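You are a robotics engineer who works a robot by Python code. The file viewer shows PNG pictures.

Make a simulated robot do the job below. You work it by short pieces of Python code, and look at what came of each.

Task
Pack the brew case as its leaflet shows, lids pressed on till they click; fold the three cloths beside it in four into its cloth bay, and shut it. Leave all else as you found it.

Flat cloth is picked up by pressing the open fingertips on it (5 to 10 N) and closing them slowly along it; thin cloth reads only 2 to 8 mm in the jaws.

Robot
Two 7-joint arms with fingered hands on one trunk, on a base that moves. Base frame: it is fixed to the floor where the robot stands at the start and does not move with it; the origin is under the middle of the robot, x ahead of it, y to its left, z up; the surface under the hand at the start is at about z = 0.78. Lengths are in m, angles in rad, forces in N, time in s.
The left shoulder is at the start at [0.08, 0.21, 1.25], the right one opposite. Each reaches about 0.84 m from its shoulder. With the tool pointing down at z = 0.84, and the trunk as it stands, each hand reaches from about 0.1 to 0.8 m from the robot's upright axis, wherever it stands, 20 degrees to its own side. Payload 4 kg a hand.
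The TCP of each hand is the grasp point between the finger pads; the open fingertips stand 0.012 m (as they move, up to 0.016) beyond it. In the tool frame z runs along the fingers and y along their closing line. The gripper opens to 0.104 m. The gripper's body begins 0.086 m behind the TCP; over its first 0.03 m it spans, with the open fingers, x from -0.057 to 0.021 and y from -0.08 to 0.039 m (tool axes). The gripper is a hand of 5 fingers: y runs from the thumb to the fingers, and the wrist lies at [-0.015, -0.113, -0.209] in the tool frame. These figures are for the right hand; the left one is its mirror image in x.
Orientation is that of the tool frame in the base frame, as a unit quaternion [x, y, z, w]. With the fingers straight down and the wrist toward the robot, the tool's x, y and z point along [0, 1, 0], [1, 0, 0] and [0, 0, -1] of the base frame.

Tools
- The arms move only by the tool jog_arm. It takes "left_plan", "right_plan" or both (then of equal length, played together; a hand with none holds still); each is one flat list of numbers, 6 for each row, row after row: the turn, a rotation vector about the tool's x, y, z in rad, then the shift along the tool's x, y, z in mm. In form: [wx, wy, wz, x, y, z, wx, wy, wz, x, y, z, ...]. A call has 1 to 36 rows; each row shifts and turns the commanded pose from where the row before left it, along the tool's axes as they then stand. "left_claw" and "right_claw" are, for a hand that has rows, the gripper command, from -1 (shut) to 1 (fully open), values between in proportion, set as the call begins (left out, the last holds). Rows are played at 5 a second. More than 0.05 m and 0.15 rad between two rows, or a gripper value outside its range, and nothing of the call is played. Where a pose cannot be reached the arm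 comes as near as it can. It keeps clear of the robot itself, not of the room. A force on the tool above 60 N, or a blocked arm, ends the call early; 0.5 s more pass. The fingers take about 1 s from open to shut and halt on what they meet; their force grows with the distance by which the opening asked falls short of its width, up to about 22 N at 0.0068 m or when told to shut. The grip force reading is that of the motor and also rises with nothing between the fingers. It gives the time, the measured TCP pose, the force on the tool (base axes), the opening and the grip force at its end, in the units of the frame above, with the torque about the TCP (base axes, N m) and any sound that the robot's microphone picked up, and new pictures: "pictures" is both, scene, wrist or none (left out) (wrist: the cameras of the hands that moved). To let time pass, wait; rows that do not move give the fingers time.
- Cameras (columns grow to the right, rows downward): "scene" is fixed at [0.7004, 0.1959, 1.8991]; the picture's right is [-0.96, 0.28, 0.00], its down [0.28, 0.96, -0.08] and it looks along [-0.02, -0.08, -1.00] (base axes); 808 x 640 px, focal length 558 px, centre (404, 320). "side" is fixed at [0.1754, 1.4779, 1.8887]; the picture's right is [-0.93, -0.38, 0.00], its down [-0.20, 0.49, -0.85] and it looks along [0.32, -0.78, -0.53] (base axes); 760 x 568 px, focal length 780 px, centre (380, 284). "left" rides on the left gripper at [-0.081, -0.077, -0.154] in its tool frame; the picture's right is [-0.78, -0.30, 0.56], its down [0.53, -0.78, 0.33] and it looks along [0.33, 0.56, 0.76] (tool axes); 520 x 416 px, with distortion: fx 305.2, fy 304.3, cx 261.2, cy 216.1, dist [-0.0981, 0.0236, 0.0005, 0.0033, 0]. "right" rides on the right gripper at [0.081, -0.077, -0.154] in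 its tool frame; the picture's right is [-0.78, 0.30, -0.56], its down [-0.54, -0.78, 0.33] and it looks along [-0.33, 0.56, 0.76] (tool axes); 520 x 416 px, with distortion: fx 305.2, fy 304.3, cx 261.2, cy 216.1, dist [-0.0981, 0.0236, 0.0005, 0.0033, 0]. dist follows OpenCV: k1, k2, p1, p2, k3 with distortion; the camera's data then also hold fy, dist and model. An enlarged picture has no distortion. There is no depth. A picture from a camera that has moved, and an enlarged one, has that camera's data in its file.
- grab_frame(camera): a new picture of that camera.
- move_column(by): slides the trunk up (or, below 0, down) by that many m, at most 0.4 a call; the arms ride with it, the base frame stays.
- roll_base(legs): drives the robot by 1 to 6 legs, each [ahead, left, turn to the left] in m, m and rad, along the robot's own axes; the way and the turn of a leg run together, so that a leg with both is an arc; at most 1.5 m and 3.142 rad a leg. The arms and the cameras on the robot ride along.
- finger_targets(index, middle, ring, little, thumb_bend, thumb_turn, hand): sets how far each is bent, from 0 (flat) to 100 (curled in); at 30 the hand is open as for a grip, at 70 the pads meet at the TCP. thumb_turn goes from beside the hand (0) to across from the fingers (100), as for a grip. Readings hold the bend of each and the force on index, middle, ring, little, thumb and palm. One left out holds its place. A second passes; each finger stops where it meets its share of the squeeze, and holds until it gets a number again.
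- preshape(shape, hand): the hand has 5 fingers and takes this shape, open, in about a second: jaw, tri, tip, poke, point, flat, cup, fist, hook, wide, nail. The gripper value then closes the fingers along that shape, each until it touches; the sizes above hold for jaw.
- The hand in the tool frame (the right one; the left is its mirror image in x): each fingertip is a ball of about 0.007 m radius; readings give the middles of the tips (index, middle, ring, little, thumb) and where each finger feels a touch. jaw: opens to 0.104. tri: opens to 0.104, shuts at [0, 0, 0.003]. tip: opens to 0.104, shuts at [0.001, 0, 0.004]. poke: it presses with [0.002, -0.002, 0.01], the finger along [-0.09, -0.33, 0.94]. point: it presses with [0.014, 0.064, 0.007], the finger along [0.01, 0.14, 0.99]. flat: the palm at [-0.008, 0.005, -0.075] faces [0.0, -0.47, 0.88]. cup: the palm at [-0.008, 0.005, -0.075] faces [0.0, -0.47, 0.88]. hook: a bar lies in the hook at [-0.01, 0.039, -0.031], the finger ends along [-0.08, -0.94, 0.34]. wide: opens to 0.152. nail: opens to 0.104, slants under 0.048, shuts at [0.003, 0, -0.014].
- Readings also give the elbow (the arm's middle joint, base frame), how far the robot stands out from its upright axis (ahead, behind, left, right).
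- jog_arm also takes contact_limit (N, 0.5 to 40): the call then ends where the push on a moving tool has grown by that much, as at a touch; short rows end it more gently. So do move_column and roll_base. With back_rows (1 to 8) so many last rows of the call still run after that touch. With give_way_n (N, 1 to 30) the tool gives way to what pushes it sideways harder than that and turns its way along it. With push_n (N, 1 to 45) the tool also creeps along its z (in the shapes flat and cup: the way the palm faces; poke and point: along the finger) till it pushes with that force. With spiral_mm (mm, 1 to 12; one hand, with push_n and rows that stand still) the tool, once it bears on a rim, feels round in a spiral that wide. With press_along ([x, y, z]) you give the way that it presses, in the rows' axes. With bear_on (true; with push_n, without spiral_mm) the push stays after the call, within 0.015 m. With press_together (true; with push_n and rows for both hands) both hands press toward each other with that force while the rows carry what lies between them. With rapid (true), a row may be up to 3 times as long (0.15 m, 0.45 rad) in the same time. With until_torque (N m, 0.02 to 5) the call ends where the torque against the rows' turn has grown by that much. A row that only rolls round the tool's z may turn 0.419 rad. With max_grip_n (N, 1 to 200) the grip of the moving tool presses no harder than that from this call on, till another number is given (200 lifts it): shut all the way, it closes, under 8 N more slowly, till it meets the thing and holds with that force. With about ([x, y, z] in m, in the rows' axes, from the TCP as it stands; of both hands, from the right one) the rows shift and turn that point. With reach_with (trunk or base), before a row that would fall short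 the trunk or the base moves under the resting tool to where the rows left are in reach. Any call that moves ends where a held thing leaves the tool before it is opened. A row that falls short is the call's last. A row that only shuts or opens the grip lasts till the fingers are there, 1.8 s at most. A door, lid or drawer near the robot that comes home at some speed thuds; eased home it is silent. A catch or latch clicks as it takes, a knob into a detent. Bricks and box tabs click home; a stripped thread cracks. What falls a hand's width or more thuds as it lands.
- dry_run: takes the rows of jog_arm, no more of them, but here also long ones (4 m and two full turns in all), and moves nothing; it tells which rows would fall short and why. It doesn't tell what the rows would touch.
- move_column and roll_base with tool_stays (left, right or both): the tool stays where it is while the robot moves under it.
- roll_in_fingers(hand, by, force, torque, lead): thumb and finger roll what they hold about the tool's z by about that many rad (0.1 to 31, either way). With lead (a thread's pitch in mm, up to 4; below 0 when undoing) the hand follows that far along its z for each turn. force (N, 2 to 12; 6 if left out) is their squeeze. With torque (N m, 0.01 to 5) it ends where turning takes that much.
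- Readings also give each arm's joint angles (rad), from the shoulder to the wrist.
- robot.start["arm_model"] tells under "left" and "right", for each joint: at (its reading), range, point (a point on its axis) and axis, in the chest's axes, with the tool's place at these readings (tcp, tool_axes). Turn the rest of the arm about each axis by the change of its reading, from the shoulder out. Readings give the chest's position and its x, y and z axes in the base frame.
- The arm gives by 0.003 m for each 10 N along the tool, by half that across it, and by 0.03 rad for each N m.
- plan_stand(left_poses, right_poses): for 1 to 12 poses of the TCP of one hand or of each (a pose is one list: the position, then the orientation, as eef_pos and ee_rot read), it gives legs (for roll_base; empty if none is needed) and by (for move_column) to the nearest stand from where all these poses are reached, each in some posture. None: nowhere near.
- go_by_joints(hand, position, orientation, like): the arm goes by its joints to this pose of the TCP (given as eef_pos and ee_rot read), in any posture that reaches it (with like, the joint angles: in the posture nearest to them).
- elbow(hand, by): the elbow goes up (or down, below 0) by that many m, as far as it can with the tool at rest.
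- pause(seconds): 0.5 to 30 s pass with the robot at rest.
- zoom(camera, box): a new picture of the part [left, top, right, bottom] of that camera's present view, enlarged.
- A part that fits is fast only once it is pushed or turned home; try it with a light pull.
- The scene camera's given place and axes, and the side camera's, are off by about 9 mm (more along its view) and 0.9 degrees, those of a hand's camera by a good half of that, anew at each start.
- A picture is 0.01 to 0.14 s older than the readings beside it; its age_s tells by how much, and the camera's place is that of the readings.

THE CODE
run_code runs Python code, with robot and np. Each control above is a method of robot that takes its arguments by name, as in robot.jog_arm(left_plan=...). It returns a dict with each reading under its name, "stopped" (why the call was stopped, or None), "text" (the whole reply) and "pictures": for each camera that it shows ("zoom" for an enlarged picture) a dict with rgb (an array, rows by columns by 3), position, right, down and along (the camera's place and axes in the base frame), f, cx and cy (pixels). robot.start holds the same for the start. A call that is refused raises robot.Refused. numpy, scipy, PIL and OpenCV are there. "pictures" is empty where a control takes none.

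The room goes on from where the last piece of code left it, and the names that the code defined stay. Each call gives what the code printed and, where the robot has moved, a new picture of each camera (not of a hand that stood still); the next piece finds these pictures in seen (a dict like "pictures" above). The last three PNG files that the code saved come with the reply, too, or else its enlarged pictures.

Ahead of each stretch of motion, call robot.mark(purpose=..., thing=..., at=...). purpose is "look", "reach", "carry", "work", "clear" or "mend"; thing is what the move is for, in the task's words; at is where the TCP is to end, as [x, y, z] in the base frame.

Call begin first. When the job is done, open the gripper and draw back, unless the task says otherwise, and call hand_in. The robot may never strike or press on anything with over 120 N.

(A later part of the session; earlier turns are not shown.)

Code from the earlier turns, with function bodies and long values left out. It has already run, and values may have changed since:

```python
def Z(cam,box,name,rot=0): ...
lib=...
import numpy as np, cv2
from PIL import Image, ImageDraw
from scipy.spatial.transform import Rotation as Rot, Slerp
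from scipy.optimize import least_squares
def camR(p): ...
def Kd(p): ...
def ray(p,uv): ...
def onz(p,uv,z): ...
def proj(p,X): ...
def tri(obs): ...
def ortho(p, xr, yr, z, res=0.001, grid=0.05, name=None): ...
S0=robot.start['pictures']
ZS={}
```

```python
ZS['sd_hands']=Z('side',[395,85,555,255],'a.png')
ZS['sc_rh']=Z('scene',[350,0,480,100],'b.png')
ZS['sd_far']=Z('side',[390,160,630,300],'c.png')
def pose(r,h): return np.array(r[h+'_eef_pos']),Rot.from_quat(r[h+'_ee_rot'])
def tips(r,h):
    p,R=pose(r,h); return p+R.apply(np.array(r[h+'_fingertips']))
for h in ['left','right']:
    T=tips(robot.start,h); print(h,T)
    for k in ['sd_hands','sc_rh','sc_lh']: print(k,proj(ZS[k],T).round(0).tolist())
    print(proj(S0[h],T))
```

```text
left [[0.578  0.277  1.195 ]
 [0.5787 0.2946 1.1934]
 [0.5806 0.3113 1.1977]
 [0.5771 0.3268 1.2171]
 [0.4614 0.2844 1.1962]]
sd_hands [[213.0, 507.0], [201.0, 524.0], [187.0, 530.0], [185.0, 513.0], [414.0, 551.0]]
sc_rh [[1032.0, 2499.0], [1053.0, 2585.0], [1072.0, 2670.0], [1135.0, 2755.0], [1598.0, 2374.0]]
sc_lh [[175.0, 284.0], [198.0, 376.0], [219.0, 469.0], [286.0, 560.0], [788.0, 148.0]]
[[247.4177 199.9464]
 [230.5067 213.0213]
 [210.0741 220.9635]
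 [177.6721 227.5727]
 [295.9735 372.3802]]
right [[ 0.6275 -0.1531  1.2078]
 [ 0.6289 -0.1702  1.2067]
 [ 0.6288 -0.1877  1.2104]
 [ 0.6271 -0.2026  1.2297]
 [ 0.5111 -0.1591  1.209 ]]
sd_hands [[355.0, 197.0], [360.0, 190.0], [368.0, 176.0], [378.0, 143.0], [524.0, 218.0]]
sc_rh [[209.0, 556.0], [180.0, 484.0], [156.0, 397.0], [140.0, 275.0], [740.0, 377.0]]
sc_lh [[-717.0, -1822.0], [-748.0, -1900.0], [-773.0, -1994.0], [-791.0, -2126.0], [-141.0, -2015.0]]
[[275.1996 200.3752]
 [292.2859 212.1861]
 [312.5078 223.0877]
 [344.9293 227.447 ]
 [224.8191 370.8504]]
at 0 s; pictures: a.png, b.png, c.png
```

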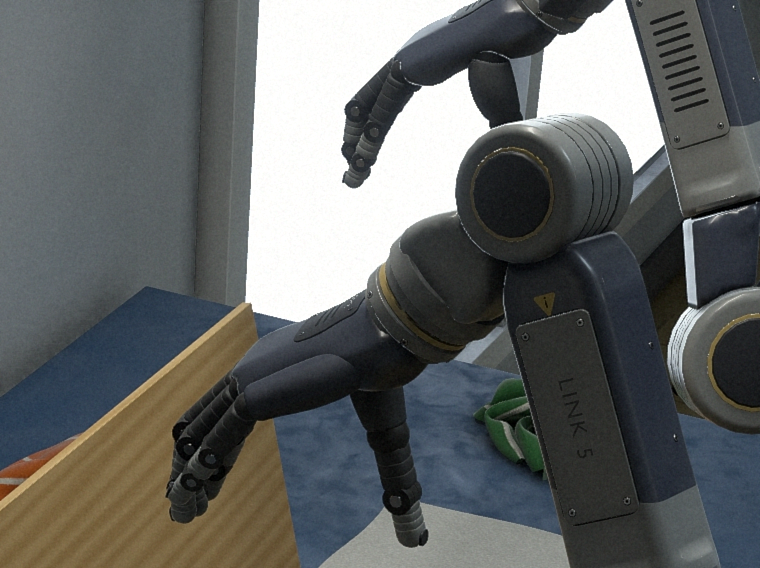

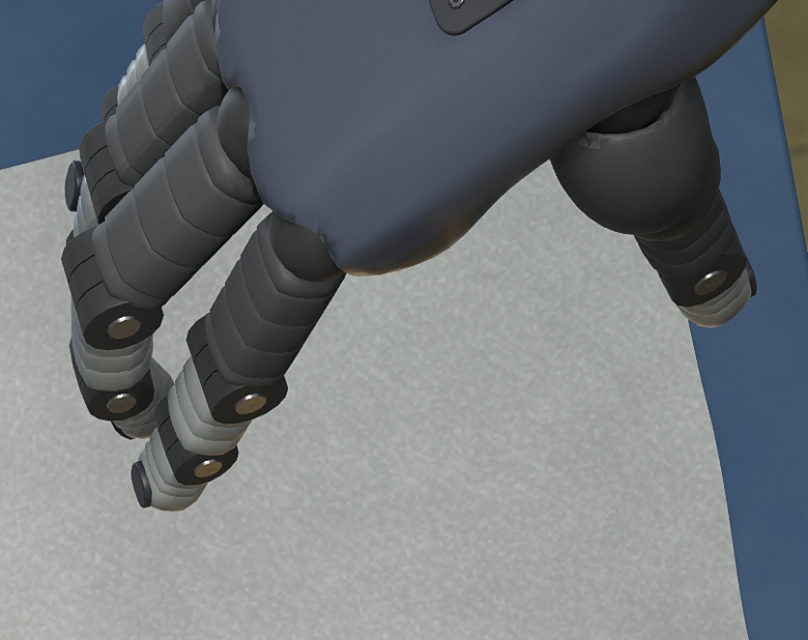

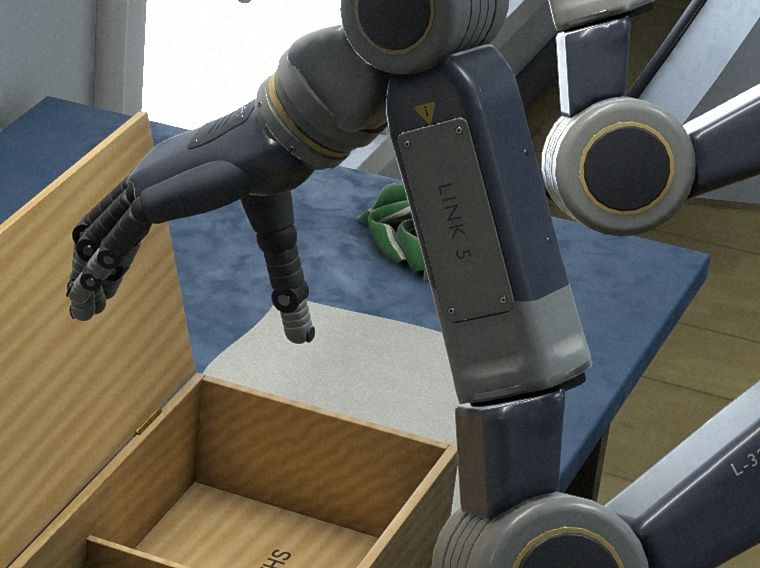

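```python
lib2 = r'''
CAL={c:np.zeros(6) for c in ['scene','side','left','right']}
def fix(p,cam=None,d=None):
    cam=cam or p['cam']
    d=CAL[cam] if d is None else d
    R=camR(p); U,_,Vt=np.linalg.svd(R); R=U@Vt
    q=dict(p); q['position']=np.array(p['position'])+R@d[:3]
    R2=R@Rot.from_rotvec(d[3:]).as_matrix()
    q['right'],q['down'],q['along']=R2[:,0],R2[:,1],R2[:,2]
    return q
def BA(OBS,KNOWN,extra=None,verbose=True):
    # OBS: list of (pic,name,uv,sigma_px); KNOWN: name->(xyz,sigma xyz)
    cams=list(CAL); names=sorted({o[1] for o in OBS})
    X0=[]
    for n in names:
        ob=[(fix(o[0]),o[2]) for o in OBS if o[1]==n]
        if n in KNOWN and np.max(KNOWN[n][1])<0.1: X0.append(KNOWN[n][0])
        elif len(ob)>1: X0.append(tri(ob)[0])
        else: X0.append(onz(*ob[0],0.8))
    x0=np.r_[np.concatenate([CAL[c] for c in cams]),np.ravel(X0)]
    pri={'scene':[.006,.006,.012]+[.01]*3,'side':[.006,.006,.012]+[.01]*3,'left':[.0035,.0035,.006]+[.006]*3,'right':[.0035,.0035,.006]+[.006]*3}
    def un(x): return {c:x[6*i:6*i+6] for i,c in enumerate(cams)},dict(zip(names,x[24:].reshape(-1,3)))
    groups={}
    for i,o in enumerate(OBS): groups.setdefault(id(o[0]),[]).append(i)
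    def f(x):
        D,P=un(x); r=np.zeros((len(OBS),2))
        for idx in groups.values():
            p=OBS[idx[0]][0]; q=fix(p,d=D[p['cam']])
            uv=proj(q,np.array([P[OBS[i][1]] for i in idx]))
            r[idx]=(uv-np.array([OBS[i][2] for i in idx]))/np.array([OBS[i][3] for i in idx])[:,None]
        out=[r.ravel()]+[D[c]/pri[c] for c in cams]+[(P[n]-KNOWN[n][0])/KNOWN[n][1] for n in names if n in KNOWN]
        if extra: out.append(np.array(extra(P)))
        return np.concatenate(out)
    s=least_squares(f,x0,x_scale=0.01,loss='soft_l1',f_scale=2)
    D,P=un(s.x); r=f(s.x)[:2*len(OBS)].reshape(-1,2)
    if verbose:
        for c in cams: print(c,D[c])
        for o,e in zip(OBS,r):
            if np.abs(e).max()>2: print('  bad',o[0]['cam'],o[1],e*o[3])
        print('rms',np.sqrt((r**2).mean()))
    return D,P
'''
open('lib2.py','w').write(lib2); exec(lib2)
for k,p in ZS.items(): p['cam']={'sc':'scene','sd':'side','l':'left','r':'right'}[k.split('_')[0]]
for c,p in S0.items(): p['cam']=c
def Z(cam,box,name=None,rot=0):
    p=robot.zoom(camera=cam,box=[int(b) for b in box])['pictures']['zoom']; p['cam']=cam
    if name:
        im=Image.fromarray(p['rgb'])
        if rot: im=im.rotate(rot,expand=True)
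        im.save(name)
    return p
OBS=[];KNOWN={}
def ob(k,d,s=1.2):
    p=ZS[k] if isinstance(k,str) else k
    for n,uv in d.items(): OBS.append((p,n,np.array(uv,float),s))
ob('sc_case1',dict(BL=(211,625),hL1=(175,402),hL2=(188,485),H1=(304.5,486),H2=(275.5,323.5),H3=(248,162),H4=(492,454),H5=(462.5,291.5),H6=(433.5,130.5),fBL=(223,590),fBR=(139,85)))
ob('sc_case2',dict(FR=(676,117),BR=(236,189),hR1=(258,321),hR2=(272,402),wc1=(643,95),flFR=(635,200),flBR=(266,261),lidR=(72,27)))
ob('sd_case',dict(FL=(426,445),BL=(132,337),BR=(436,25),hL1=(210,253),hL2=(182,281),hR1=(396,61),hR2=(375,83),H3=(355.5,278),H2=(302,339),H5=(425,382),flBR=(432,130),fBR=(324,224)))
ob('l_case',dict(FL=(158,380),BL=(73,131),hL1=(180,79),hL2=(137,98),H1=(171.5,184),H2=(261.5,147.5),H3=(366,105.5),H4=(215.5,287),H5=(318.5,253.5),H6=(440.5,215),fBL=(111,156),fBR=(392,29)))
ob('r_case',dict(FR=(134,391),BR=(307,156),hR1=(251,114),hR2=(216,89),wc1=(175,408),flFR=(132,360),flBR=(274,172),lidR=(437,37),wc2=(340,160)))
ob('sd_far',dict(lidR=(146,114)),2)
TL=tips(robot.start,'left');TR=tips(robot.start,'right')
for h,T in [('L',TL),('R',TR)]:
    for i in range(5): KNOWN[h+'t%d'%i]=(T[i],np.full(3,0.001))
ob('sd_hands',dict(Lt4=(411,533),Lt2=(182,511),Rt0=(353,177)),3)
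ob('sc_rh',dict(Rt0=(172,480),Rt4=(716,297)),6)
ob('sc_lh',dict(Lt0=(157,208),Lt3=(268,482)),6)
def extra(P):
    z=[P[k][2] for k in ['FL','FR','BL','BR']]; hz=[P['H%d'%i][2] for i in range(1,7)]+[P['fBL'][2],P['fBR'][2]]
    return list((np.array(z)-np.mean(z))/0.0005)+list((np.array(hz)-np.mean(hz))/0.0005)+[(P['wc1'][2]-P['wc2'][2])/0.0005,(P['wc1'][2]-0.782)/0.01,(P['flFR'][2]-P['flBR'][2])/0.0005]
D,P=BA(OBS,KNOWN,extra); CAL.update(D)
for n in P: print(n,P[n])
```

```text
scene [ 0.0001  0.0021  0.0009 -0.0154  0.0054  0.0082]
side [ 0.0026  0.0017  0.0068 -0.0068  0.0012 -0.0125]
left [-0.0012 -0.003   0.0053  0.0054 -0.0024  0.0007]
right [-0.0011  0.0035  0.0004 -0.0024 -0.0015 -0.0025]
  bad side BR [-2.6482  0.1322]
rms 0.5150917249906358
BL [0.7028 0.315  0.884 ]
BR [ 0.6449 -0.1581  0.8839]
FL [0.4861 0.3416 0.884 ]
FR [ 0.4272 -0.1312  0.884 ]
H1 [0.6369 0.2693 0.8128]
H2 [0.627  0.1853 0.8127]
H3 [0.6164 0.1008 0.8127]
H4 [0.5395 0.2811 0.8128]
H5 [0.5297 0.197  0.8128]
H6 [0.5192 0.1124 0.8128]
Lt0 [0.578  0.2771 1.195 ]
Lt2 [0.5805 0.3114 1.1976]
Lt3 [0.5772 0.3269 1.2171]
Lt4 [0.4612 0.2843 1.1963]
Rt0 [ 0.628  -0.1532  1.208 ]
Rt4 [ 0.5107 -0.159   1.209 ]
fBL [0.6923 0.308  0.8129]
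fBR [0.6607 0.0467 0.8131]
flBR [ 0.6368 -0.1487  0.7895]
flFR [ 0.4359 -0.1248  0.7894]
hL1 [0.6894 0.2086 0.8862]
hL2 [0.6946 0.2481 0.8874]
hR1 [ 0.654  -0.0908  0.8852]
hR2 [ 0.6585 -0.0505  0.8861]
lidR [ 0.7007 -0.164   1.0959]
wc1 [ 0.4115 -0.1825  0.7778]
wc2 [ 0.6938 -0.2146  0.7778]
at 0 s; pictures: none, as the robot has not moved
```

```python
def grid_img(ps,name,cols=2,scale=1.0):
    ims=[p['rgb'] if isinstance(p,dict) else p for p in ps]
    h=max(i.shape[0] for i in ims); w=max(i.shape[1] for i in ims)
    rows=(len(ims)+cols-1)//cols
    out=np.zeros((rows*h,cols*w,3),np.uint8)
    for k,i in enumerate(ims): out[k//cols*h:k//cols*h+i.shape[0],k%cols*w:k%cols*w+i.shape[1]]=i
    im=Image.fromarray(out)
    if scale!=1: im=im.resize((int(im.width*scale),int(im.height*scale)),Image.LANCZOS)
    im.save(name)
ZS['sd_a']=Z('side',[15,415,155,525],'a.png')
ZS['sd_b']=Z('side',[135,463,305,568],'b.png')
ZS['sc_a']=Z('scene',[400,470,520,620],'c.png')
```

```text
at 0 s; pictures: a.png, b.png, c.png
```

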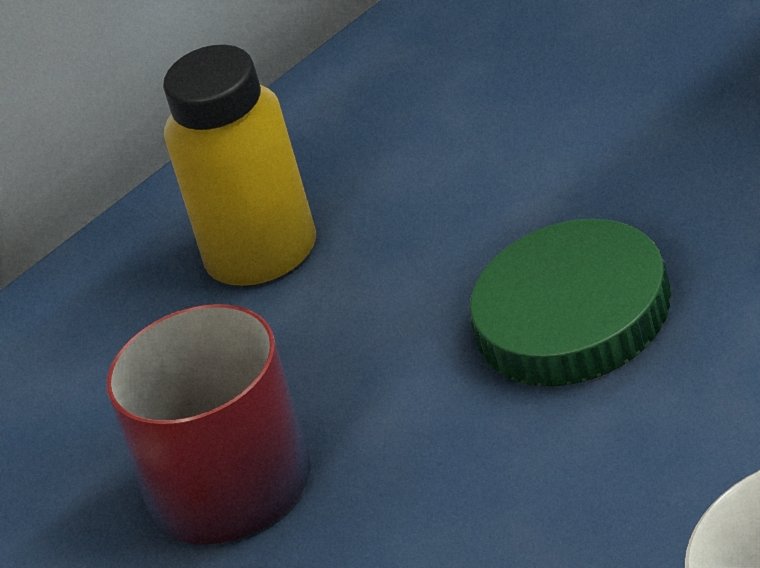

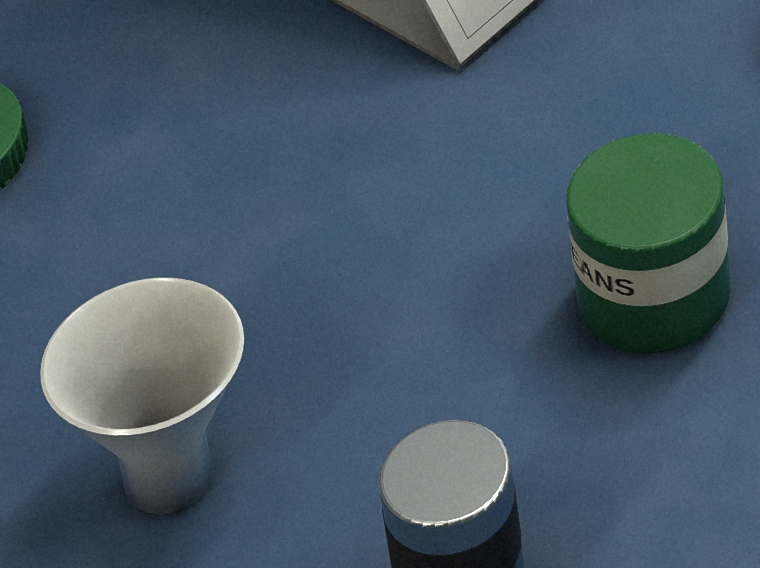

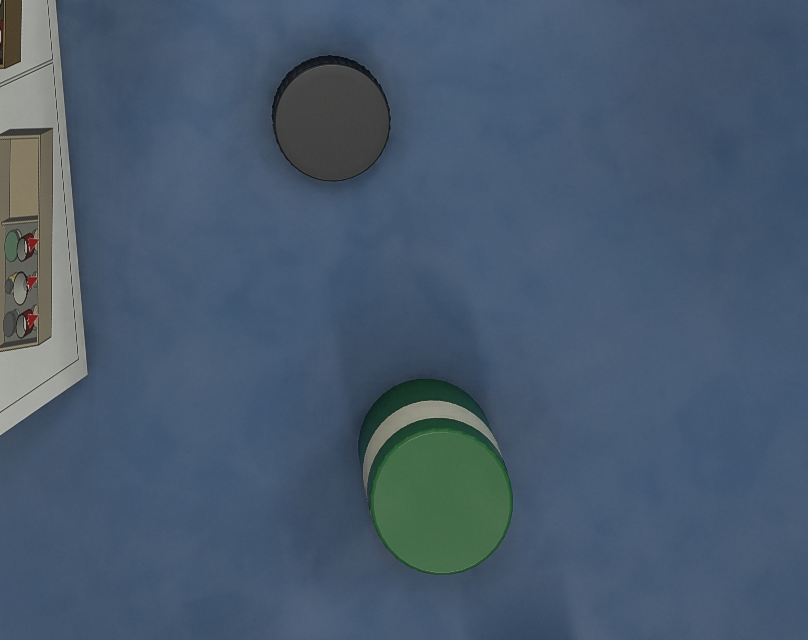

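```python
ZS['sd_c']=Z('side',[120,305,290,460],'a.png')
ZS['sc_b']=Z('scene',[215,510,400,640],'b.png')
ZS['sd_d']=Z('side',[235,425,365,525],'c.png')
```

```text
at 0 s; pictures: a.png, b.png, c.png
```

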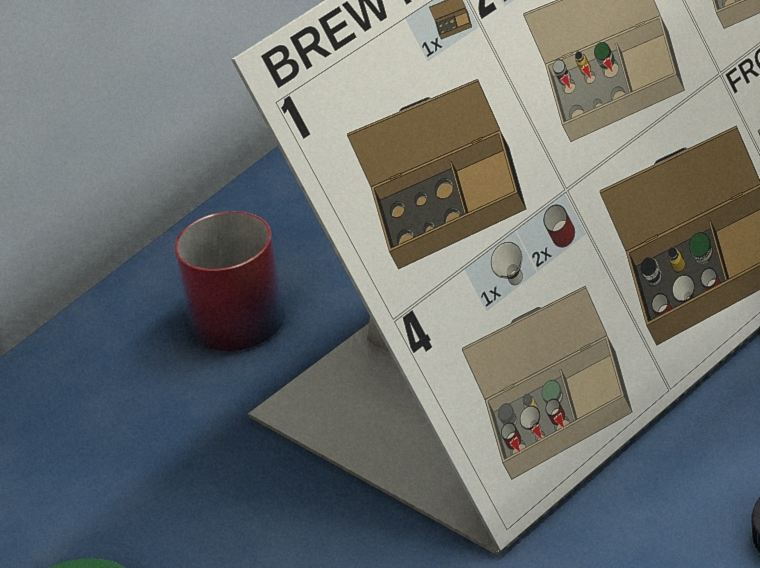

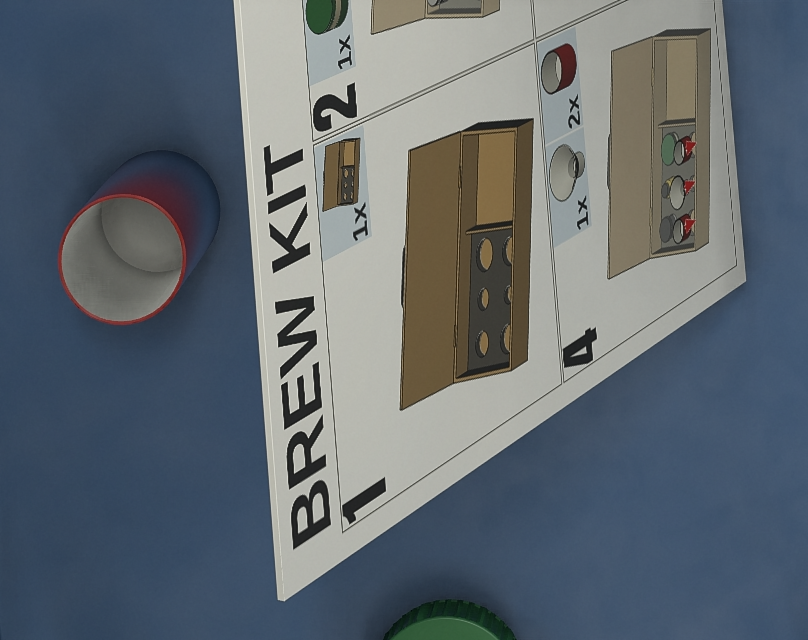

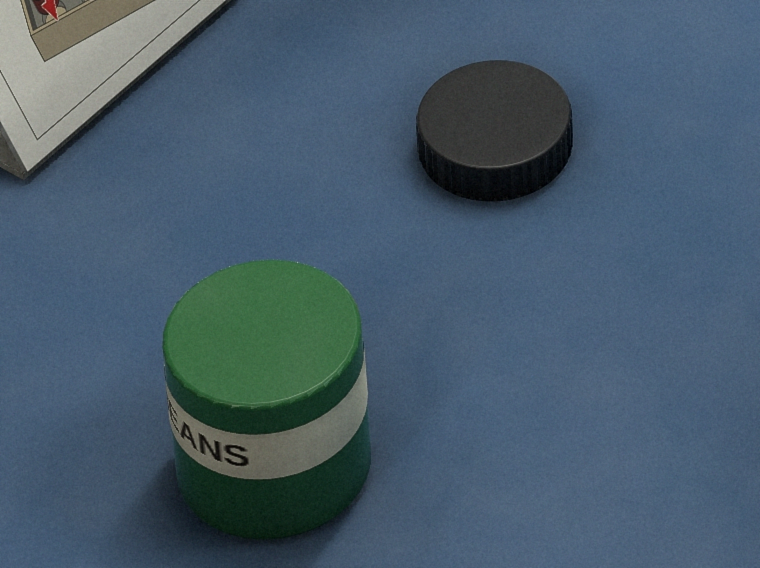

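```python
ob('sc_a',dict(beansT=(441.5,501),blidT=(332.5,122),lfBL=(87,374)),1.5)
ob('sd_d',dict(beansT=(263,334),blidT=(494,114),lfBL=(26,176)),1.5)
ob('sc_b',dict(cup2T=(123,259),lfTL=(286,599),lfBL=(746,281)),1.5)
ob('sd_c',dict(cup2T=(224,240),lfTL=(241,57),lfBL=(499,549)),1.5)
D,P=BA(OBS,KNOWN,extra); CAL.update(D)
for n in ['beansT','blidT','cup2T','lfTL','lfBL','H1','H3','wc1']: print(n,P[n])
ZT=0.778
def cylfit(k,top,bot=None,h=None,x0=None,samer=True,zb=None):
    p=fix(ZS[k] if isinstance(k,str) else k); zb=ZT if zb is None else zb
    def f(x):
        hh=x[3] if h is None else h
        r=list(np.linalg.norm(onz(p,np.array(top,float),zb+hh)[:,:2]-x[:2],axis=1)-x[2])
        if bot: r+=list(np.linalg.norm(onz(p,np.array(bot,float),zb)[:,:2]-x[:2],axis=1)-(x[2] if samer else x[4]))
        return np.r_[r,1e-4*(x[3]-.06),1e-4*(x[4]-.02)]
    c=onz(p,np.mean(top,0),zb+(h or .06))
    s=least_squares(f,[c[0],c[1],.03,h or .06,.02],x_scale=.01)
    return s.x,np.abs(s.fun).max()
print('beans',cylfit('sd_d',[(163,340),(215,272),(280,260),(345,290),(362,330),(330,385),(245,408),(185,388)],[(180,495),(220,528),(270,537),(330,520),(368,475)]))
print('beans sc',cylfit('sc_a',[(370,500),(441,574),(513,500),(441,428)],[(359,445),(385,393),(427,379),(470,395)]))
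print('blid',cylfit('sd_d',[(417,118),(496,60),(572,108),(490,168)],[(420,160),(450,190),(496,201),(550,183),(571,150)]))
print('blid sc',cylfit('sc_a',[(275,122),(333,181),(390,122),(332,64)],h=0.018))
print('cup2',cylfit('sd_c',[(176,248),(228,211),(272,233),(215,270)],[(195,335),(230,350),(262,340),(279,315)]))
print('cup1',cylfit('sd_a',[(108,385),(150,323),(215,304),(262,319),(275,348),(240,398),(165,423),(122,410)],[(150,510),(180,537),(215,544),(270,527),(305,485)]))
print('glid',cylfit('sd_a',[(472,305),(520,240),(590,219),(650,240),(665,275),(620,332),(540,355),(490,340)],[(485,358),(510,378),(550,386),(610,370),(655,335),(670,300)]))
print('bottle',cylfit('sd_a',[(164,85),(185,55),(220,44),(250,57),(243,83),(195,102)],[(204,265),(222,281),(248,285),(290,272),(314,245)],samer=False))
print('drip',cylfit('sd_b',[(41,375),(80,307),(165,278),(225,297),(244,340),(205,408),(120,435),(60,413)],[(127,495),(145,510),(165,513),(195,503),(211,480)],samer=False))
for h in [.07,.08,.09]: print('grinder',h,cylfit('sd_b',[(380,485),(405,437),(455,420),(497,436),(511,467),(485,510),(430,526),(393,513)],h=h))
for n,pts in dict(H1=[(257,486),(352,486),(304,438),(304,534)],H2=[(234,323),(317,323),(275,283),(275,365)],H3=[(186,162),(310,162),(248,100),(248,224)],H4=[(438,454),(546,454),(492,400),(492,508)],H5=[(428,291),(497,291),(462,257),(462,326)],H6=[(379,130),(488,130),(433,76),(433,184)]).items():
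    print(n,cylfit('sc_case1',pts,h=0.0348)[0][:3])
```

```text
scene [-0.0001  0.0011  0.0012 -0.0167  0.0054  0.0094]
side [ 0.0041  0.0001 -0.0003 -0.0083  0.     -0.0139]
left [-0.0006 -0.0025  0.0055  0.0056 -0.0033  0.0009]
right [-0.0013  0.0035  0.0006 -0.0029 -0.0018 -0.0018]
  bad side lfBL [0.9649 3.3833]
rms 0.5493945127014691
beansT [0.7028 0.6392 0.8361]
blidT [0.7012 0.4831 0.7911]
cup2T [1.0839 0.459  0.8373]
lfTL [0.9869 0.5323 1.0423]
lfBL [0.8416 0.5624 0.7792]
H1 [0.6372 0.2698 0.8111]
H3 [0.6165 0.101  0.811 ]
wc1 [ 0.4112 -0.1822  0.7762]
beans (array([0.7033, 0.6392, 0.031 , 0.0582, 0.02  ]), np.float64(0.0006739797774079695))
beans sc (array([0.7023, 0.6387, 0.0308, 0.0588, 0.02  ]), np.float64(0.00021676155995140056))
blid (array([0.6825, 0.5157, 0.0267, 0.05  , 0.02  ]), np.float64(0.017310164650942404))
blid sc (array([0.701 , 0.4819, 0.0261, 0.06  , 0.02  ]), np.float64(2.6853086982889934e-05))
cup2 (array([1.0836, 0.4598, 0.0263, 0.0597, 0.02  ]), np.float64(0.002120689177653387))
cup1 (array([1.0737, 0.8051, 0.0267, 0.0607, 0.02  ]), np.float64(0.0014562093900351361))
glid (array([0.9823, 0.7226, 0.0324, 0.056 , 0.02  ]), np.float64(0.019327473146770132))
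bottle (array([1.1436, 0.7119, 0.015 , 0.0877, 0.0197]), np.float64(0.0005384091257043151))
drip (array([0.8295, 0.7939, 0.0369, 0.0703, 0.0162]), np.float64(0.0005406931454345794))
grinder 0.07 (array([0.6981, 0.7956, 0.0233, 0.06  , 0.02  ]), np.float64(0.000371054733042768))
grinder 0.08 (array([0.6931, 0.8021, 0.0231, 0.06  , 0.02  ]), np.float64(0.0003674897174166976))
grinder 0.09 (array([0.688 , 0.8087, 0.0229, 0.06  , 0.02  ]), np.float64(0.00036392470175782357))
H1 [0.6373 0.2696 0.0245]
H2 [0.6275 0.1858 0.0213]
H3 [0.6169 0.1012 0.0322]
H4 [0.5401 0.2815 0.0277]
H5 [0.53   0.1973 0.0178]
H6 [0.5197 0.1127 0.0283]
at 0 s; pictures: none, as the robot has not moved
```

```python
sc=fix(S0['scene']); sd=fix(S0['side'])
print('glid',[onz(fix(ZS['sd_a']),np.array(u,float),0.792) for u in [(568,287)]], [np.linalg.norm(onz(fix(ZS['sd_a']),np.array(u,float),0.792)-onz(fix(ZS['sd_a']),np.array((568,287.)),0.792)) for u in [(472,305),(590,219),(665,275),(540,355)]])
print('table front',onz(sc,np.array([(473,5),(590,635.)]),ZT))
print('table back',onz(sc,np.array([(121,5),(214,635.)]),ZT))
print('table corners side',onz(sd,np.array([(614,220),(405,171),(0,528),(40,556),(384,565.)]),ZT))
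for z in [0.2,0.3]: print('col foot',z,onz(sc,np.array([(622,190),(636,246),(520,212),(690,235.)]),z))
for z in [1.0,1.2,1.4]: print('col top',z,onz(sc,np.array([(803,60),(805,175.)]),z))
print('leaflet',tri([(sc,(258,347)),(sd,(307,231))]))
print('leg foot',onz(sd,np.array([(553,420.)]),0.0))
Z('side',[520,0,760,330],'a.png')
Z('side',[480,300,760,568],'b.png')
def Rdown(yaw=0,pitch=0,roll=0):
    # yaw about base z (deg); pitch>0: fingers point forward (wrist back); roll about the tool y
    R0=Rot.from_matrix(np.array([[0,1,0],[1,0,0],[0,0,-1.]]).T)
    return Rot.from_euler('z',yaw,degrees=True)*Rot.from_euler('y',-pitch,degrees=True)*R0*Rot.from_euler('y',roll,degrees=True)
def PS(p,R): return list(map(float,p))+list(map(float,R.as_quat()))
L=[PS([0.703,0.639,0.825],Rdown(-7)),PS([0.617,0.101,0.84],Rdown(-7)),PS([1.144,0.712,0.84],Rdown(0)),PS([1.074,0.805,0.825],Rdown(10)),PS([0.52,0.113,0.84],Rdown(-40)),PS([0.693,0.80,0.84],Rdown(20))]
for s in [L,L[:2],L[2:3],L[:3]]:
    r=robot.plan_stand(left_poses=s); print(r['text'] if r else r)
```

```text
glid [array([1.0144, 0.693 , 0.792 ])] [np.float64(0.03353226196565582), np.float64(0.03416461036059014), np.float64(0.034320611133960635), np.float64(0.03289116450387664)]
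table front [[ 0.3477 -0.4647  0.778 ]
 [ 0.5034  0.8166  0.778 ]]
table back [[ 1.0518 -0.6721  0.778 ]
 [ 1.201   0.6071  0.778 ]]
table corners side [[ 0.3149 -0.7444  0.778 ]
 [ 1.0249 -0.8161  0.778 ]
 [ 1.133   0.878   0.778 ]
 [ 1.0261  0.8964  0.778 ]
 [ 0.4824  0.6828  0.778 ]]
col foot 0.2 [[-0.1028 -0.1041  0.2   ]
 [-0.0897  0.0753  0.2   ]
 [ 0.2216 -0.128   0.2   ]
 [-0.2605  0.0902  0.2   ]]
col foot 0.3 [[-0.0554 -0.0863  0.3   ]
 [-0.0431  0.0824  0.3   ]
 [ 0.2498 -0.1088  0.3   ]
 [-0.2039  0.0965  0.3   ]]
col top 1.0 [[-0.083  -0.0864  1.    ]
 [-0.0213  0.0996  1.    ]]
col top 1.2 [[ 0.0916 -0.0233  1.2   ]
 [ 0.1395  0.1212  1.2   ]]
col top 1.4 [[0.2662 0.0398 1.4   ]
 [0.3004 0.1429 1.4   ]]
leaflet (array([0.9064, 0.1192, 1.0421]), [0.003529367483956498, 0.0023561901943030777])
leg foot [[ 0.3832 -0.6713  0.    ]]
legs: [[0.45, 0.375, 0.0], [0.0, 0.0, -0.524]]
by: 0.0
legs: [[0.225, 0.15, 0.0]]
by: 0.0
legs: [[0.45, 0.45, 0.0], [0.0, 0.0, -0.262]]
by: -0.1
legs: [[0.45, 0.375, 0.0], [0.0, 0.0, -0.524]]
by: 0.0
at 0 s; pictures: scene, side, a.png, b.png
```

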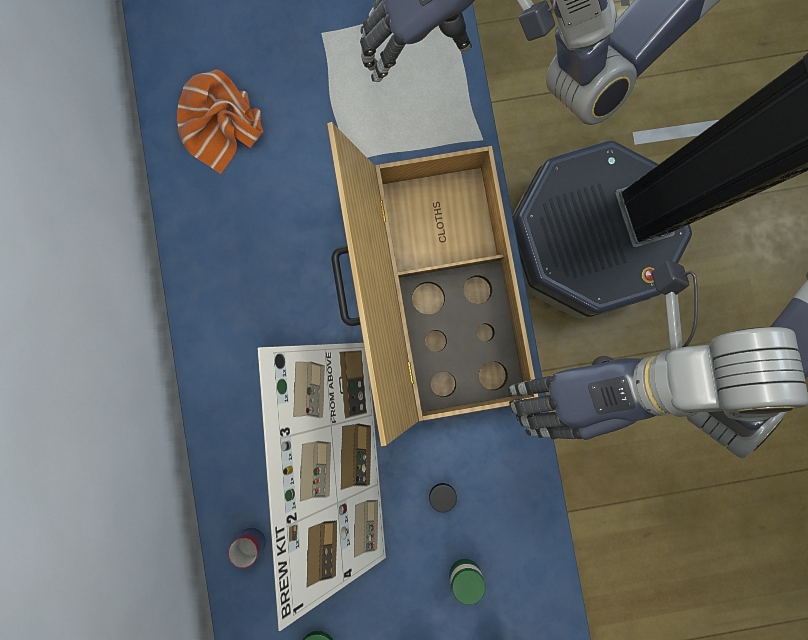

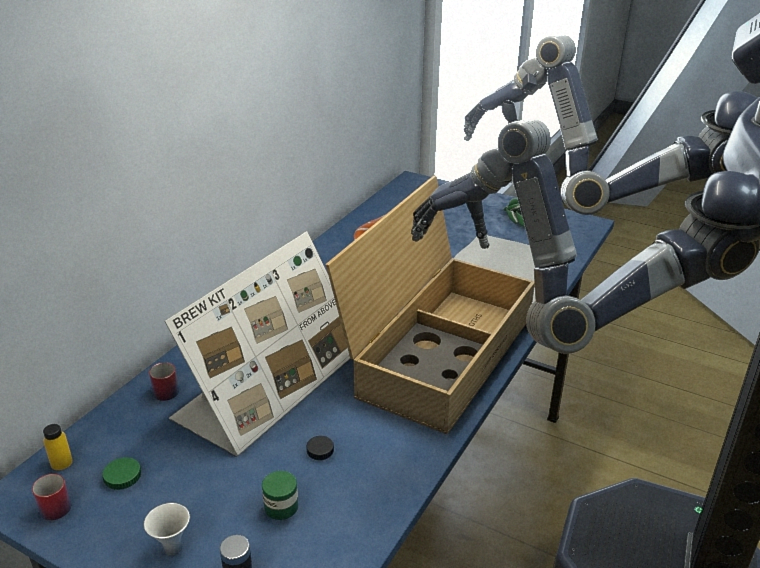

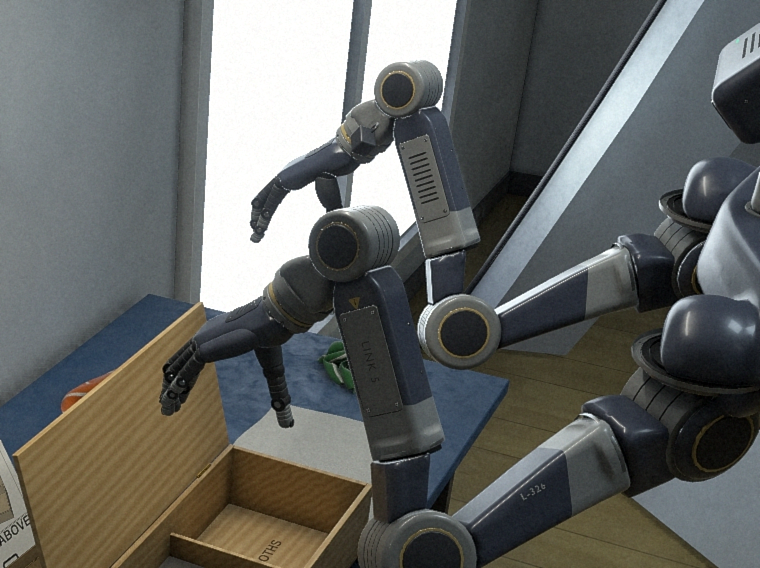

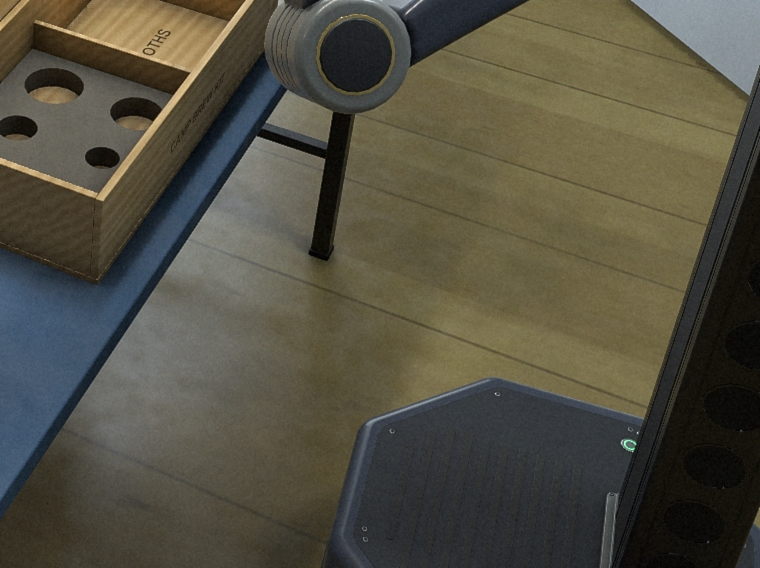

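```python
lib3=r'''
AM=robot.start['arm_model']
def FK(h,q):
    m=AM[h]; R=np.eye(3); t=np.zeros(3); pts=[]; axs=[]
    for i in range(7):
        a=np.array(m['axis'][i]); a=a/np.linalg.norm(a); p=np.array(m['point'][i])
        pts.append(R@p+t); axs.append(R@a)
        Ri=Rot.from_rotvec(a*(q[i]-m['at'][i])).as_matrix()
        t=R@(p-Ri@p)+t; R=R@Ri
    return R@np.array(m['tcp'])+t, R@np.array(m['tool_axes']).T, np.array(pts), np.array(axs)
def IK(h,p,R,stand,q0=None,elbow_z=None,iters=80,w_el=0.0):
    # stand=(x,y,heading rad,chest z)
    Rb=Rot.from_euler('z',stand[2]).as_matrix(); o=np.array([stand[0],stand[1],stand[3]])
    pl=Rb.T@(np.array(p)-o); Rl=Rb.T@R.as_matrix()
    rg=np.array(AM[h]['range']); q=np.array(AM[h]['at'] if q0 is None else q0,float).clip(rg[:,0]+.02,rg[:,1]-.02)
    for it in range(iters):
        t,Rt,pts,axs=FK(h,q)
        e=np.r_[pl-t,0.3*Rot.from_matrix(Rl@Rt.T).as_rotvec()]
        J=np.r_[np.cross(axs,t-pts).T,0.3*axs.T]
        if elbow_z is not None:
            je=np.r_[np.cross(axs[:3],pts[3]-pts[:3])[:,2],np.zeros(4)]
            J=np.r_[J,[0.1*je]]; e=np.r_[e,0.1*(elbow_z-stand[3]-pts[3][2])*(it<iters-25)]
        W=np.ones(7)
        for _ in range(3):
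            Jw=J*W; dq=Jw.T@np.linalg.solve(Jw@Jw.T+2e-4*np.eye(len(e)),e)
            bad=((q+dq<rg[:,0]+.02)&(dq<0)&(q<rg[:,0]+.03))|((q+dq>rg[:,1]-.02)&(dq>0)&(q>rg[:,1]-.03))
            if not bad.any(): break
            W[bad]=0
        dq*=min(1,0.3/max(1e-9,np.abs(dq).max()))
        q=(q+dq).clip(rg[:,0]+.02,rg[:,1]-.02)
        if elbow_z is None and np.linalg.norm(e)<1e-4: break
    t,Rt,pts,axs=FK(h,q)
    return dict(q=q,err=np.linalg.norm(pl-t),rerr=np.linalg.norm(Rot.from_matrix(Rl@Rt.T).as_rotvec()),sh=Rb@pts[1]+o,el=Rb@pts[3]+o,wr=Rb@pts[5]+o)
'''
open('lib3.py','w').write(lib3); exec(lib3)
r=robot.dry_run(left_plan=[0,0,0.5,100,0,0, 0,0,0,0,0,100])
print(r)
r=robot.dry_run(left_plan=[0,0,0,0,500,300])
print(r)
```

```text
{'stopped': None, 'text': 'every row is in reach\nleft fingertips at the last pose, as now bent (base frame): [[0.567, 0.35, 1.096], [0.576, 0.364, 1.095], [0.585, 0.378, 1.099], [0.589, 0.393, 1.118], [0.467, 0.411, 1.097]]', 'every row is in reach': '', 'left fingertips at the last pose, as now bent (base frame)': [[0.567, 0.35, 1.096], [0.576, 0.364, 1.095], [0.585, 0.378, 1.099], [0.589, 0.393, 1.118], [0.467, 0.411, 1.097]], 'pictures': {}}
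{'stopped': None, 'text': 'left hand would fall short: row 1 (row 1: joint 4 at its end (1 is at the shoulder); short by 0.271 m and 0.0 rad; no clear posture reaches the last pose from here; it does with the base 0.3 m ahead and 0.0 to the left; with reach_with the robot looks for a place from which the rows are in reach)\nleft fingertips at the last pose, as now bent (base frame): [[1.076, 0.277, 0.894], [1.077, 0.294, 0.893], [1.078, 0.311, 0.897], [1.075, 0.326, 0.916], [0.959, 0.283, 0.895]]', 'left hand would fall short': 'row 1 (row 1: joint 4 at its end (1 is at the shoulder); short by 0.271 m and 0.0 rad; no clear posture reaches the last pose from here; it does with the base 0.3 m ahead and 0.0 to the left; with reach_with the robot looks for a place from which the rows are in reach)', 'left fingertips at the last pose, as now bent (base frame)': [[1.076, 0.277, 0.894], [1.077, 0.294, 0.893], [1.078, 0.311, 0.897], [1.075, 0.326, 0.916], [0.959, 0.283, 0.895]], 'pictures': {}}
at 0 s; pictures: scene, side
```

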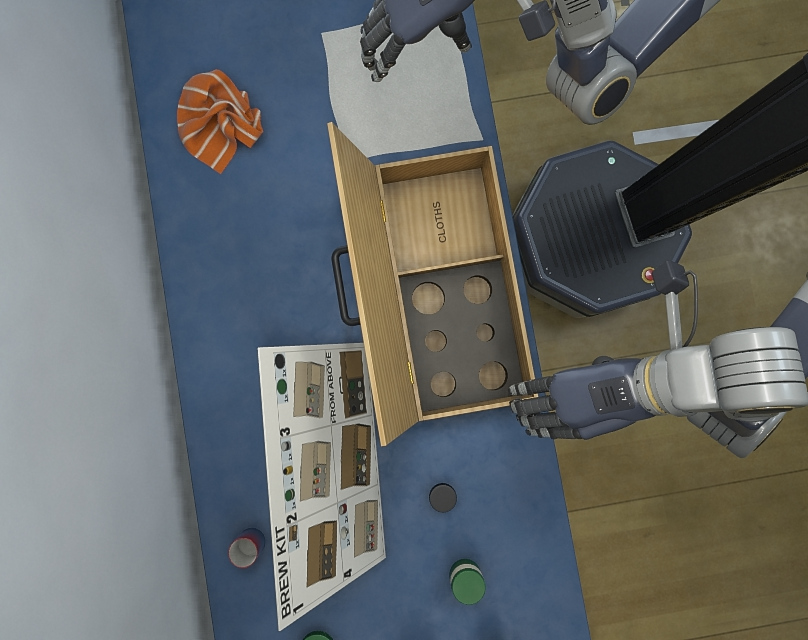

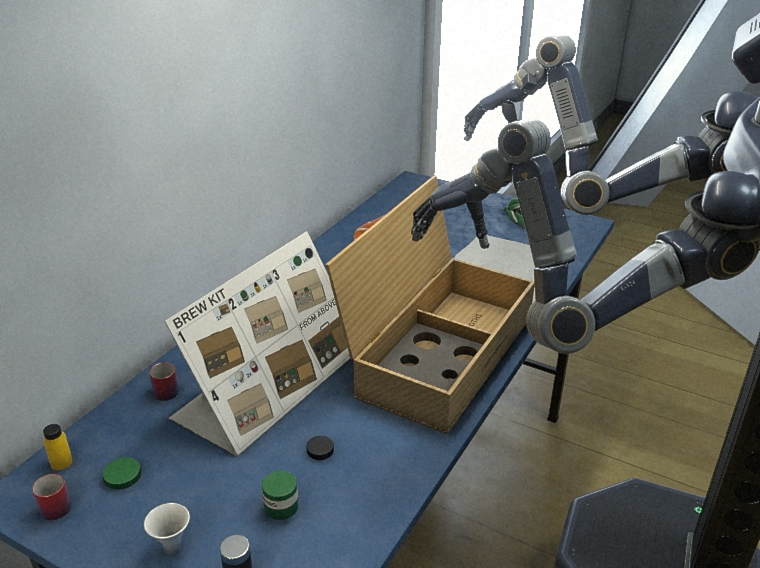

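```python
pR,RR=pose(robot.start,'right'); pL,RL=pose(robot.start,'left')
a=fix(ZS['sd_hands']); b=fix(ZS['sc_rh'])
for n,u,v in [('iMCP',(400,78),(300,255)),('iPIP',(373,131),(250,404)),('iDIP',(359,163),(206,467)),('mPIP',(352,111),(123,327)),('mDIP',(347,150),(120,402))]:
    X,e=tri([(a,u),(b,v)]); print(n,RR.inv().apply(X-pR),e)
def ontool(p,uv,pp,R,x):
    v=R.inv().apply(ray(p,uv)); o=R.inv().apply(p['position']-pp); return o+v*(x-o[0])/v[0]
for n,u,x in [('thIP',(399,502),0.008),('thMCP',(388,440),0.008),('thbase',(377,395),0.008),('lPIP',(210,457),0.052),('lDIP',(190,483),0.05),('lMCP',(245,408),0.052)]:
    print(n,ontool(a,u,pL,RL,x))
print('thIP r',ontool(b,(712,279),pR,RR,0.008), ontool(b,(640,165),pR,RR,0.0))
print('div',tri([(fix(ZS['sd_case']),(327,184)),(fix(ZS['sc_case2']),(322,602))]))
CO=P['FR'][:2]; cy_=np.radians(-7.05); CU=np.array([np.cos(cy_),np.sin(cy_)]); CV=np.array([-CU[1],CU[0]])
def tocase(X): X=np.array(X); return np.r_[(X[:2]-CO)@CU,(X[:2]-CO)@CV,X[2:]]
for n in ['FL','BL','BR','H1','H2','H3','H4','H5','H6','fBL','fBR','flBR','flFR','lidR','hL1','hR1']: print(n,tocase(P[n]))
Z('scene',[320,235,380,335],'a.png')
Z('side',[395,160,505,260],'b.png')
```

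```text
iMCP [ 0.011   0.0314 -0.0744] [0.12782651960767574, 0.47939715855297255]
iPIP [ 0.0168  0.0444 -0.0378] [1.498555337981648, 5.333890091353528]
iDIP [ 0.0136  0.0533 -0.0125] [1.538099317244092, 5.310940971731413]
mPIP [-0.002   0.0647 -0.0424] [2.458859042242311, 8.881497468185607]
mDIP [-0.0033  0.0666 -0.0137] [2.3183803709770783, 8.08174029685586]
thIP [ 0.008  -0.0541 -0.0204]
thMCP [ 0.008  -0.0453 -0.0555]
thbase [ 0.008  -0.0374 -0.0801]
lPIP [ 0.052   0.0374 -0.0492]
lDIP [ 0.05    0.0485 -0.0304]
lMCP [ 0.052   0.0196 -0.0814]
thIP r [ 0.008  -0.0547 -0.019 ] [ 0.     -0.039  -0.0524]
div (array([0.6617, 0.0457, 0.8487]), [0.5962983696962754, 0.9067760337340397])
FL [0.0001 0.4766 0.8826]
BL [0.2194 0.4769 0.8825]
BR [ 0.2196 -0.0002  0.8826]
H1 [0.1594 0.4235 0.8111]
H2 [0.1598 0.3388 0.8109]
H3 [0.1596 0.2535 0.811 ]
H4 [0.0612 0.4234 0.811 ]
H5 [0.0616 0.3384 0.8111]
H6 [0.0616 0.2531 0.811 ]
fBL [0.2099 0.4688 0.8111]
fBR [0.2103 0.2051 0.8113]
flBR [0.2104 0.0083 0.7882]
flFR [0.0079 0.0076 0.7881]
lidR [0.2756 0.0009 1.0958]
hL1 [0.2191 0.3695 0.8846]
hR1 [0.2204 0.0679 0.8843]
at 0 s; pictures: a.png, b.png
```

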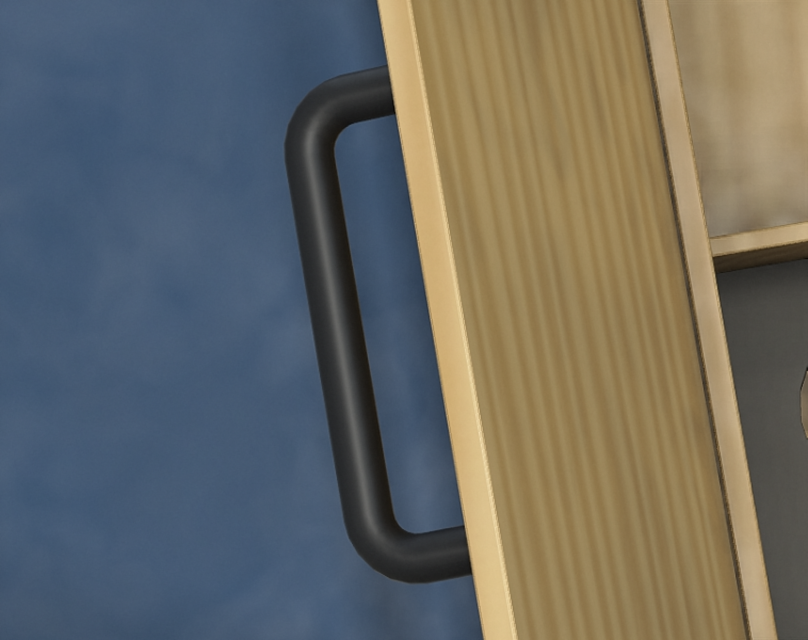

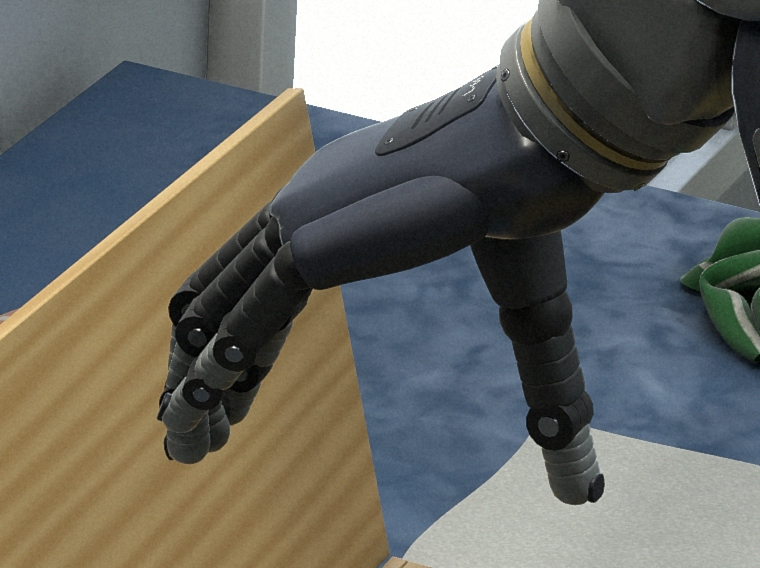

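```python
T=dict(beans=([0.703,0.639,0.825],15),H3=([0.617,0.101,0.838],33),H2=([0.627,0.186,0.86],0),H1=([0.637,0.27,0.85],-52),grinder=([0.693,0.80,0.84],30),blid=([0.701,0.482,0.79],0),H4=([0.54,0.281,0.838],-52),H5=([0.53,0.197,0.85],-37),H6=([0.52,0.113,0.838],-7),drip=([0.83,0.794,0.84],25))
def chk(h,T,stand,dz=0,ez=None):
    rg=np.array(AM[h]['range'])
    q0=np.array([0.3,1.0,-1.2,1.2,0.9,-1.0,0.2])*([1]*7 if h=='left' else [-1,1,-1,1,-1,1,-1])
    for n,(p,yaw,*pt) in T.items():
        s=IK(h,np.array(p)+[0,0,dz],Rdown(yaw,*pt),stand,q0,elbow_z=ez or stand[3]-0.13)
        print('%8s err %.3f %.2f'%(n,s['err'],s['rerr']),s['q'].round(2),'el',s['el'].round(2),'wr',s['wr'].round(2),'marg %.2f'%np.min(np.minimum(s['q']-rg[:,0],rg[:,1]-s['q'])))
for st in [(0.15,0.17,0,1.25),(0.2,0.2,0,1.25)]:
    print(st); chk('left',T,st)
TB=dict(bottle=([1.144,0.712,0.85],10),glid=([1.014,0.693,0.79],10),cup1=([1.074,0.805,0.825],15),cup2=([1.084,0.459,0.825],-90),drip=([0.83,0.794,0.84],25))
for st in [(0.43,0.45,-0.12,1.25),(0.47,0.5,-0.4,1.25)]:
    print(st); chk('left',TB,st)
```

```text
(0.15, 0.17, 0, 1.25)
   beans err 0.000 0.00 [ 1.22  1.11 -1.71  1.11  0.95 -0.64  0.4 ] el [0.3  0.64 1.12] wr [0.59 0.62 1.03] marg 0.65
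      H3 err 0.000 0.00 [-0.21  1.11 -1.68  1.16  0.61 -1.61  2.09] el [0.49 0.34 1.12] wr [0.51 0.05 1.05] marg 0.40
      H2 err 0.000 0.00 [ 0.37  1.1  -1.83  1.63  0.42 -1.29  1.53] el [0.47 0.49 1.12] wr [0.51 0.2  1.07] marg 0.72
      H1 err 0.000 0.00 [ 0.85  1.1  -1.82  1.55  1.18 -0.69 -0.14] el [0.39 0.59 1.12] wr [0.58 0.37 1.06] marg 0.74
 grinder err 0.000 0.00 [ 1.13  1.13 -1.41  0.62  1.16 -0.66  0.03] el [0.32 0.63 1.12] wr [0.59 0.76 1.05] marg 0.58
    blid err 0.000 0.00 [ 1.06  1.1  -1.93  1.29  0.72 -0.57  0.73] el [0.34 0.62 1.12] wr [0.59 0.5  1.  ] marg 0.63
      H4 err 0.000 0.00 [ 1.11  1.09 -2.08  1.86  0.88 -0.64  0.1 ] el [0.33 0.63 1.12] wr [0.48 0.38 1.05] marg 0.48
      H5 err 0.000 0.00 [ 0.72  1.09 -2.08  1.92  0.37 -0.91  1.02] el [0.42 0.57 1.12] wr [0.45 0.28 1.06] marg 0.49
      H6 err 0.000 0.00 [ 0.09  1.09 -1.97  1.72  0.37 -1.41  1.83] el [0.49 0.42 1.12] wr [0.41 0.14 1.05] marg 0.59
    drip err 0.045 0.08 [ 0.67  1.21 -0.66  0.05  0.84 -0.56 -0.31] el [0.44 0.56 1.13] wr [0.68 0.72 1.06] marg 0.02
(0.2, 0.2, 0, 1.25)
   beans err 0.000 0.00 [ 1.39  1.1  -1.84  1.38  0.77 -0.68  0.61] el [0.31 0.68 1.12] wr [0.59 0.62 1.03] marg 0.48
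      H3 err 0.000 0.00 [-0.32  1.11 -1.69  1.19  0.65 -1.68  2.21] el [0.54 0.34 1.12] wr [0.51 0.05 1.05] marg 0.32
      H2 err 0.000 0.00 [ 0.26  1.1  -1.87  1.71  0.4  -1.41  1.7 ] el [0.53 0.5  1.12] wr [0.51 0.2  1.07] marg 0.60
      H1 err 0.000 0.00 [ 0.87  1.09 -1.93  1.72  0.94 -0.69  0.16] el [0.44 0.63 1.12] wr [0.58 0.37 1.06] marg 0.64
 grinder err 0.000 0.00 [ 1.39  1.12 -1.6   1.    1.02 -0.68  0.29] el [0.31 0.68 1.12] wr [0.59 0.76 1.05] marg 0.48
    blid err 0.000 0.00 [ 1.16  1.09 -2.05  1.51  0.48 -0.65  0.97] el [0.37 0.66 1.12] wr [0.59 0.5  1.  ] marg 0.52
      H4 err 0.000 0.00 [ 1.09  1.08 -2.22  2.    0.56 -0.67  0.44] el [0.39 0.66 1.12] wr [0.48 0.38 1.05] marg 0.35
      H5 err 0.000 0.00 [ 0.57  1.08 -2.15  2.01  0.23 -1.05  1.28] el [0.5  0.57 1.12] wr [0.45 0.28 1.06] marg 0.41
      H6 err 0.000 0.00 [-0.11  1.09 -1.97  1.72  0.41 -1.53  1.98] el [0.55 0.4  1.12] wr [0.41 0.14 1.05] marg 0.48
    drip err 0.002 0.00 [ 0.69  1.2  -0.74  0.05  0.94 -0.62 -0.35] el [0.48 0.59 1.13] wr [0.72 0.76 1.05] marg 0.02
(0.43, 0.45, -0.12, 1.25)
  bottle err 0.000 0.00 [ 0.66  1.13 -1.46  0.8   0.79 -0.78  0.64] el [0.75 0.8  1.12] wr [1.03 0.71 1.06] marg 0.76
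    glid err 0.000 0.00 [ 0.99  1.09 -1.95  1.33  0.48 -0.78  1.22] el [0.69 0.87 1.12] wr [0.9  0.69 1.  ] marg 0.62
    cup1 err 0.000 0.00 [ 1.02  1.11 -1.68  1.03  0.78 -0.72  0.74] el [0.68 0.87 1.12] wr [0.96 0.79 1.03] marg 0.85
    cup2 err 0.009 0.02 [ 0.01  1.19 -0.82  0.05  1.49 -1.18 -1.67] el [0.8  0.63 1.13] wr [1.09 0.57 1.04] marg 0.02
    drip err 0.000 0.00 [ 1.85  1.09 -2.18  1.97  0.23 -0.97  1.22] el [0.47 0.91 1.12] wr [0.72 0.76 1.05] marg 0.02
(0.47, 0.5, -0.4, 1.25)
  bottle err 0.000 0.00 [ 1.23  1.11 -1.7   1.3   0.62 -0.9   0.97] el [0.79 0.88 1.12] wr [1.03 0.71 1.06] marg 0.63
    glid err 0.000 0.00 [ 1.48  1.08 -2.15  1.66  0.25 -0.9   1.44] el [0.73 0.91 1.12] wr [0.9  0.69 1.  ] marg 0.39
    cup1 err 0.000 0.00 [ 1.59  1.1  -1.87  1.45  0.56 -0.8   0.97] el [0.7  0.92 1.12] wr [0.96 0.79 1.03] marg 0.27
    cup2 err 0.000 0.00 [ 0.67  1.12 -1.59  0.84  1.88 -0.95 -1.25] el [0.88 0.76 1.12] wr [1.1  0.57 1.03] marg 0.80
    drip err 0.025 0.07 [ 1.85  1.49 -2.54  2.16  0.1  -1.01  1.92] el [0.65 0.96 1.24] wr [0.76 0.75 1.06] marg 0.02
at 0 s; pictures: none, as the robot has not moved
```

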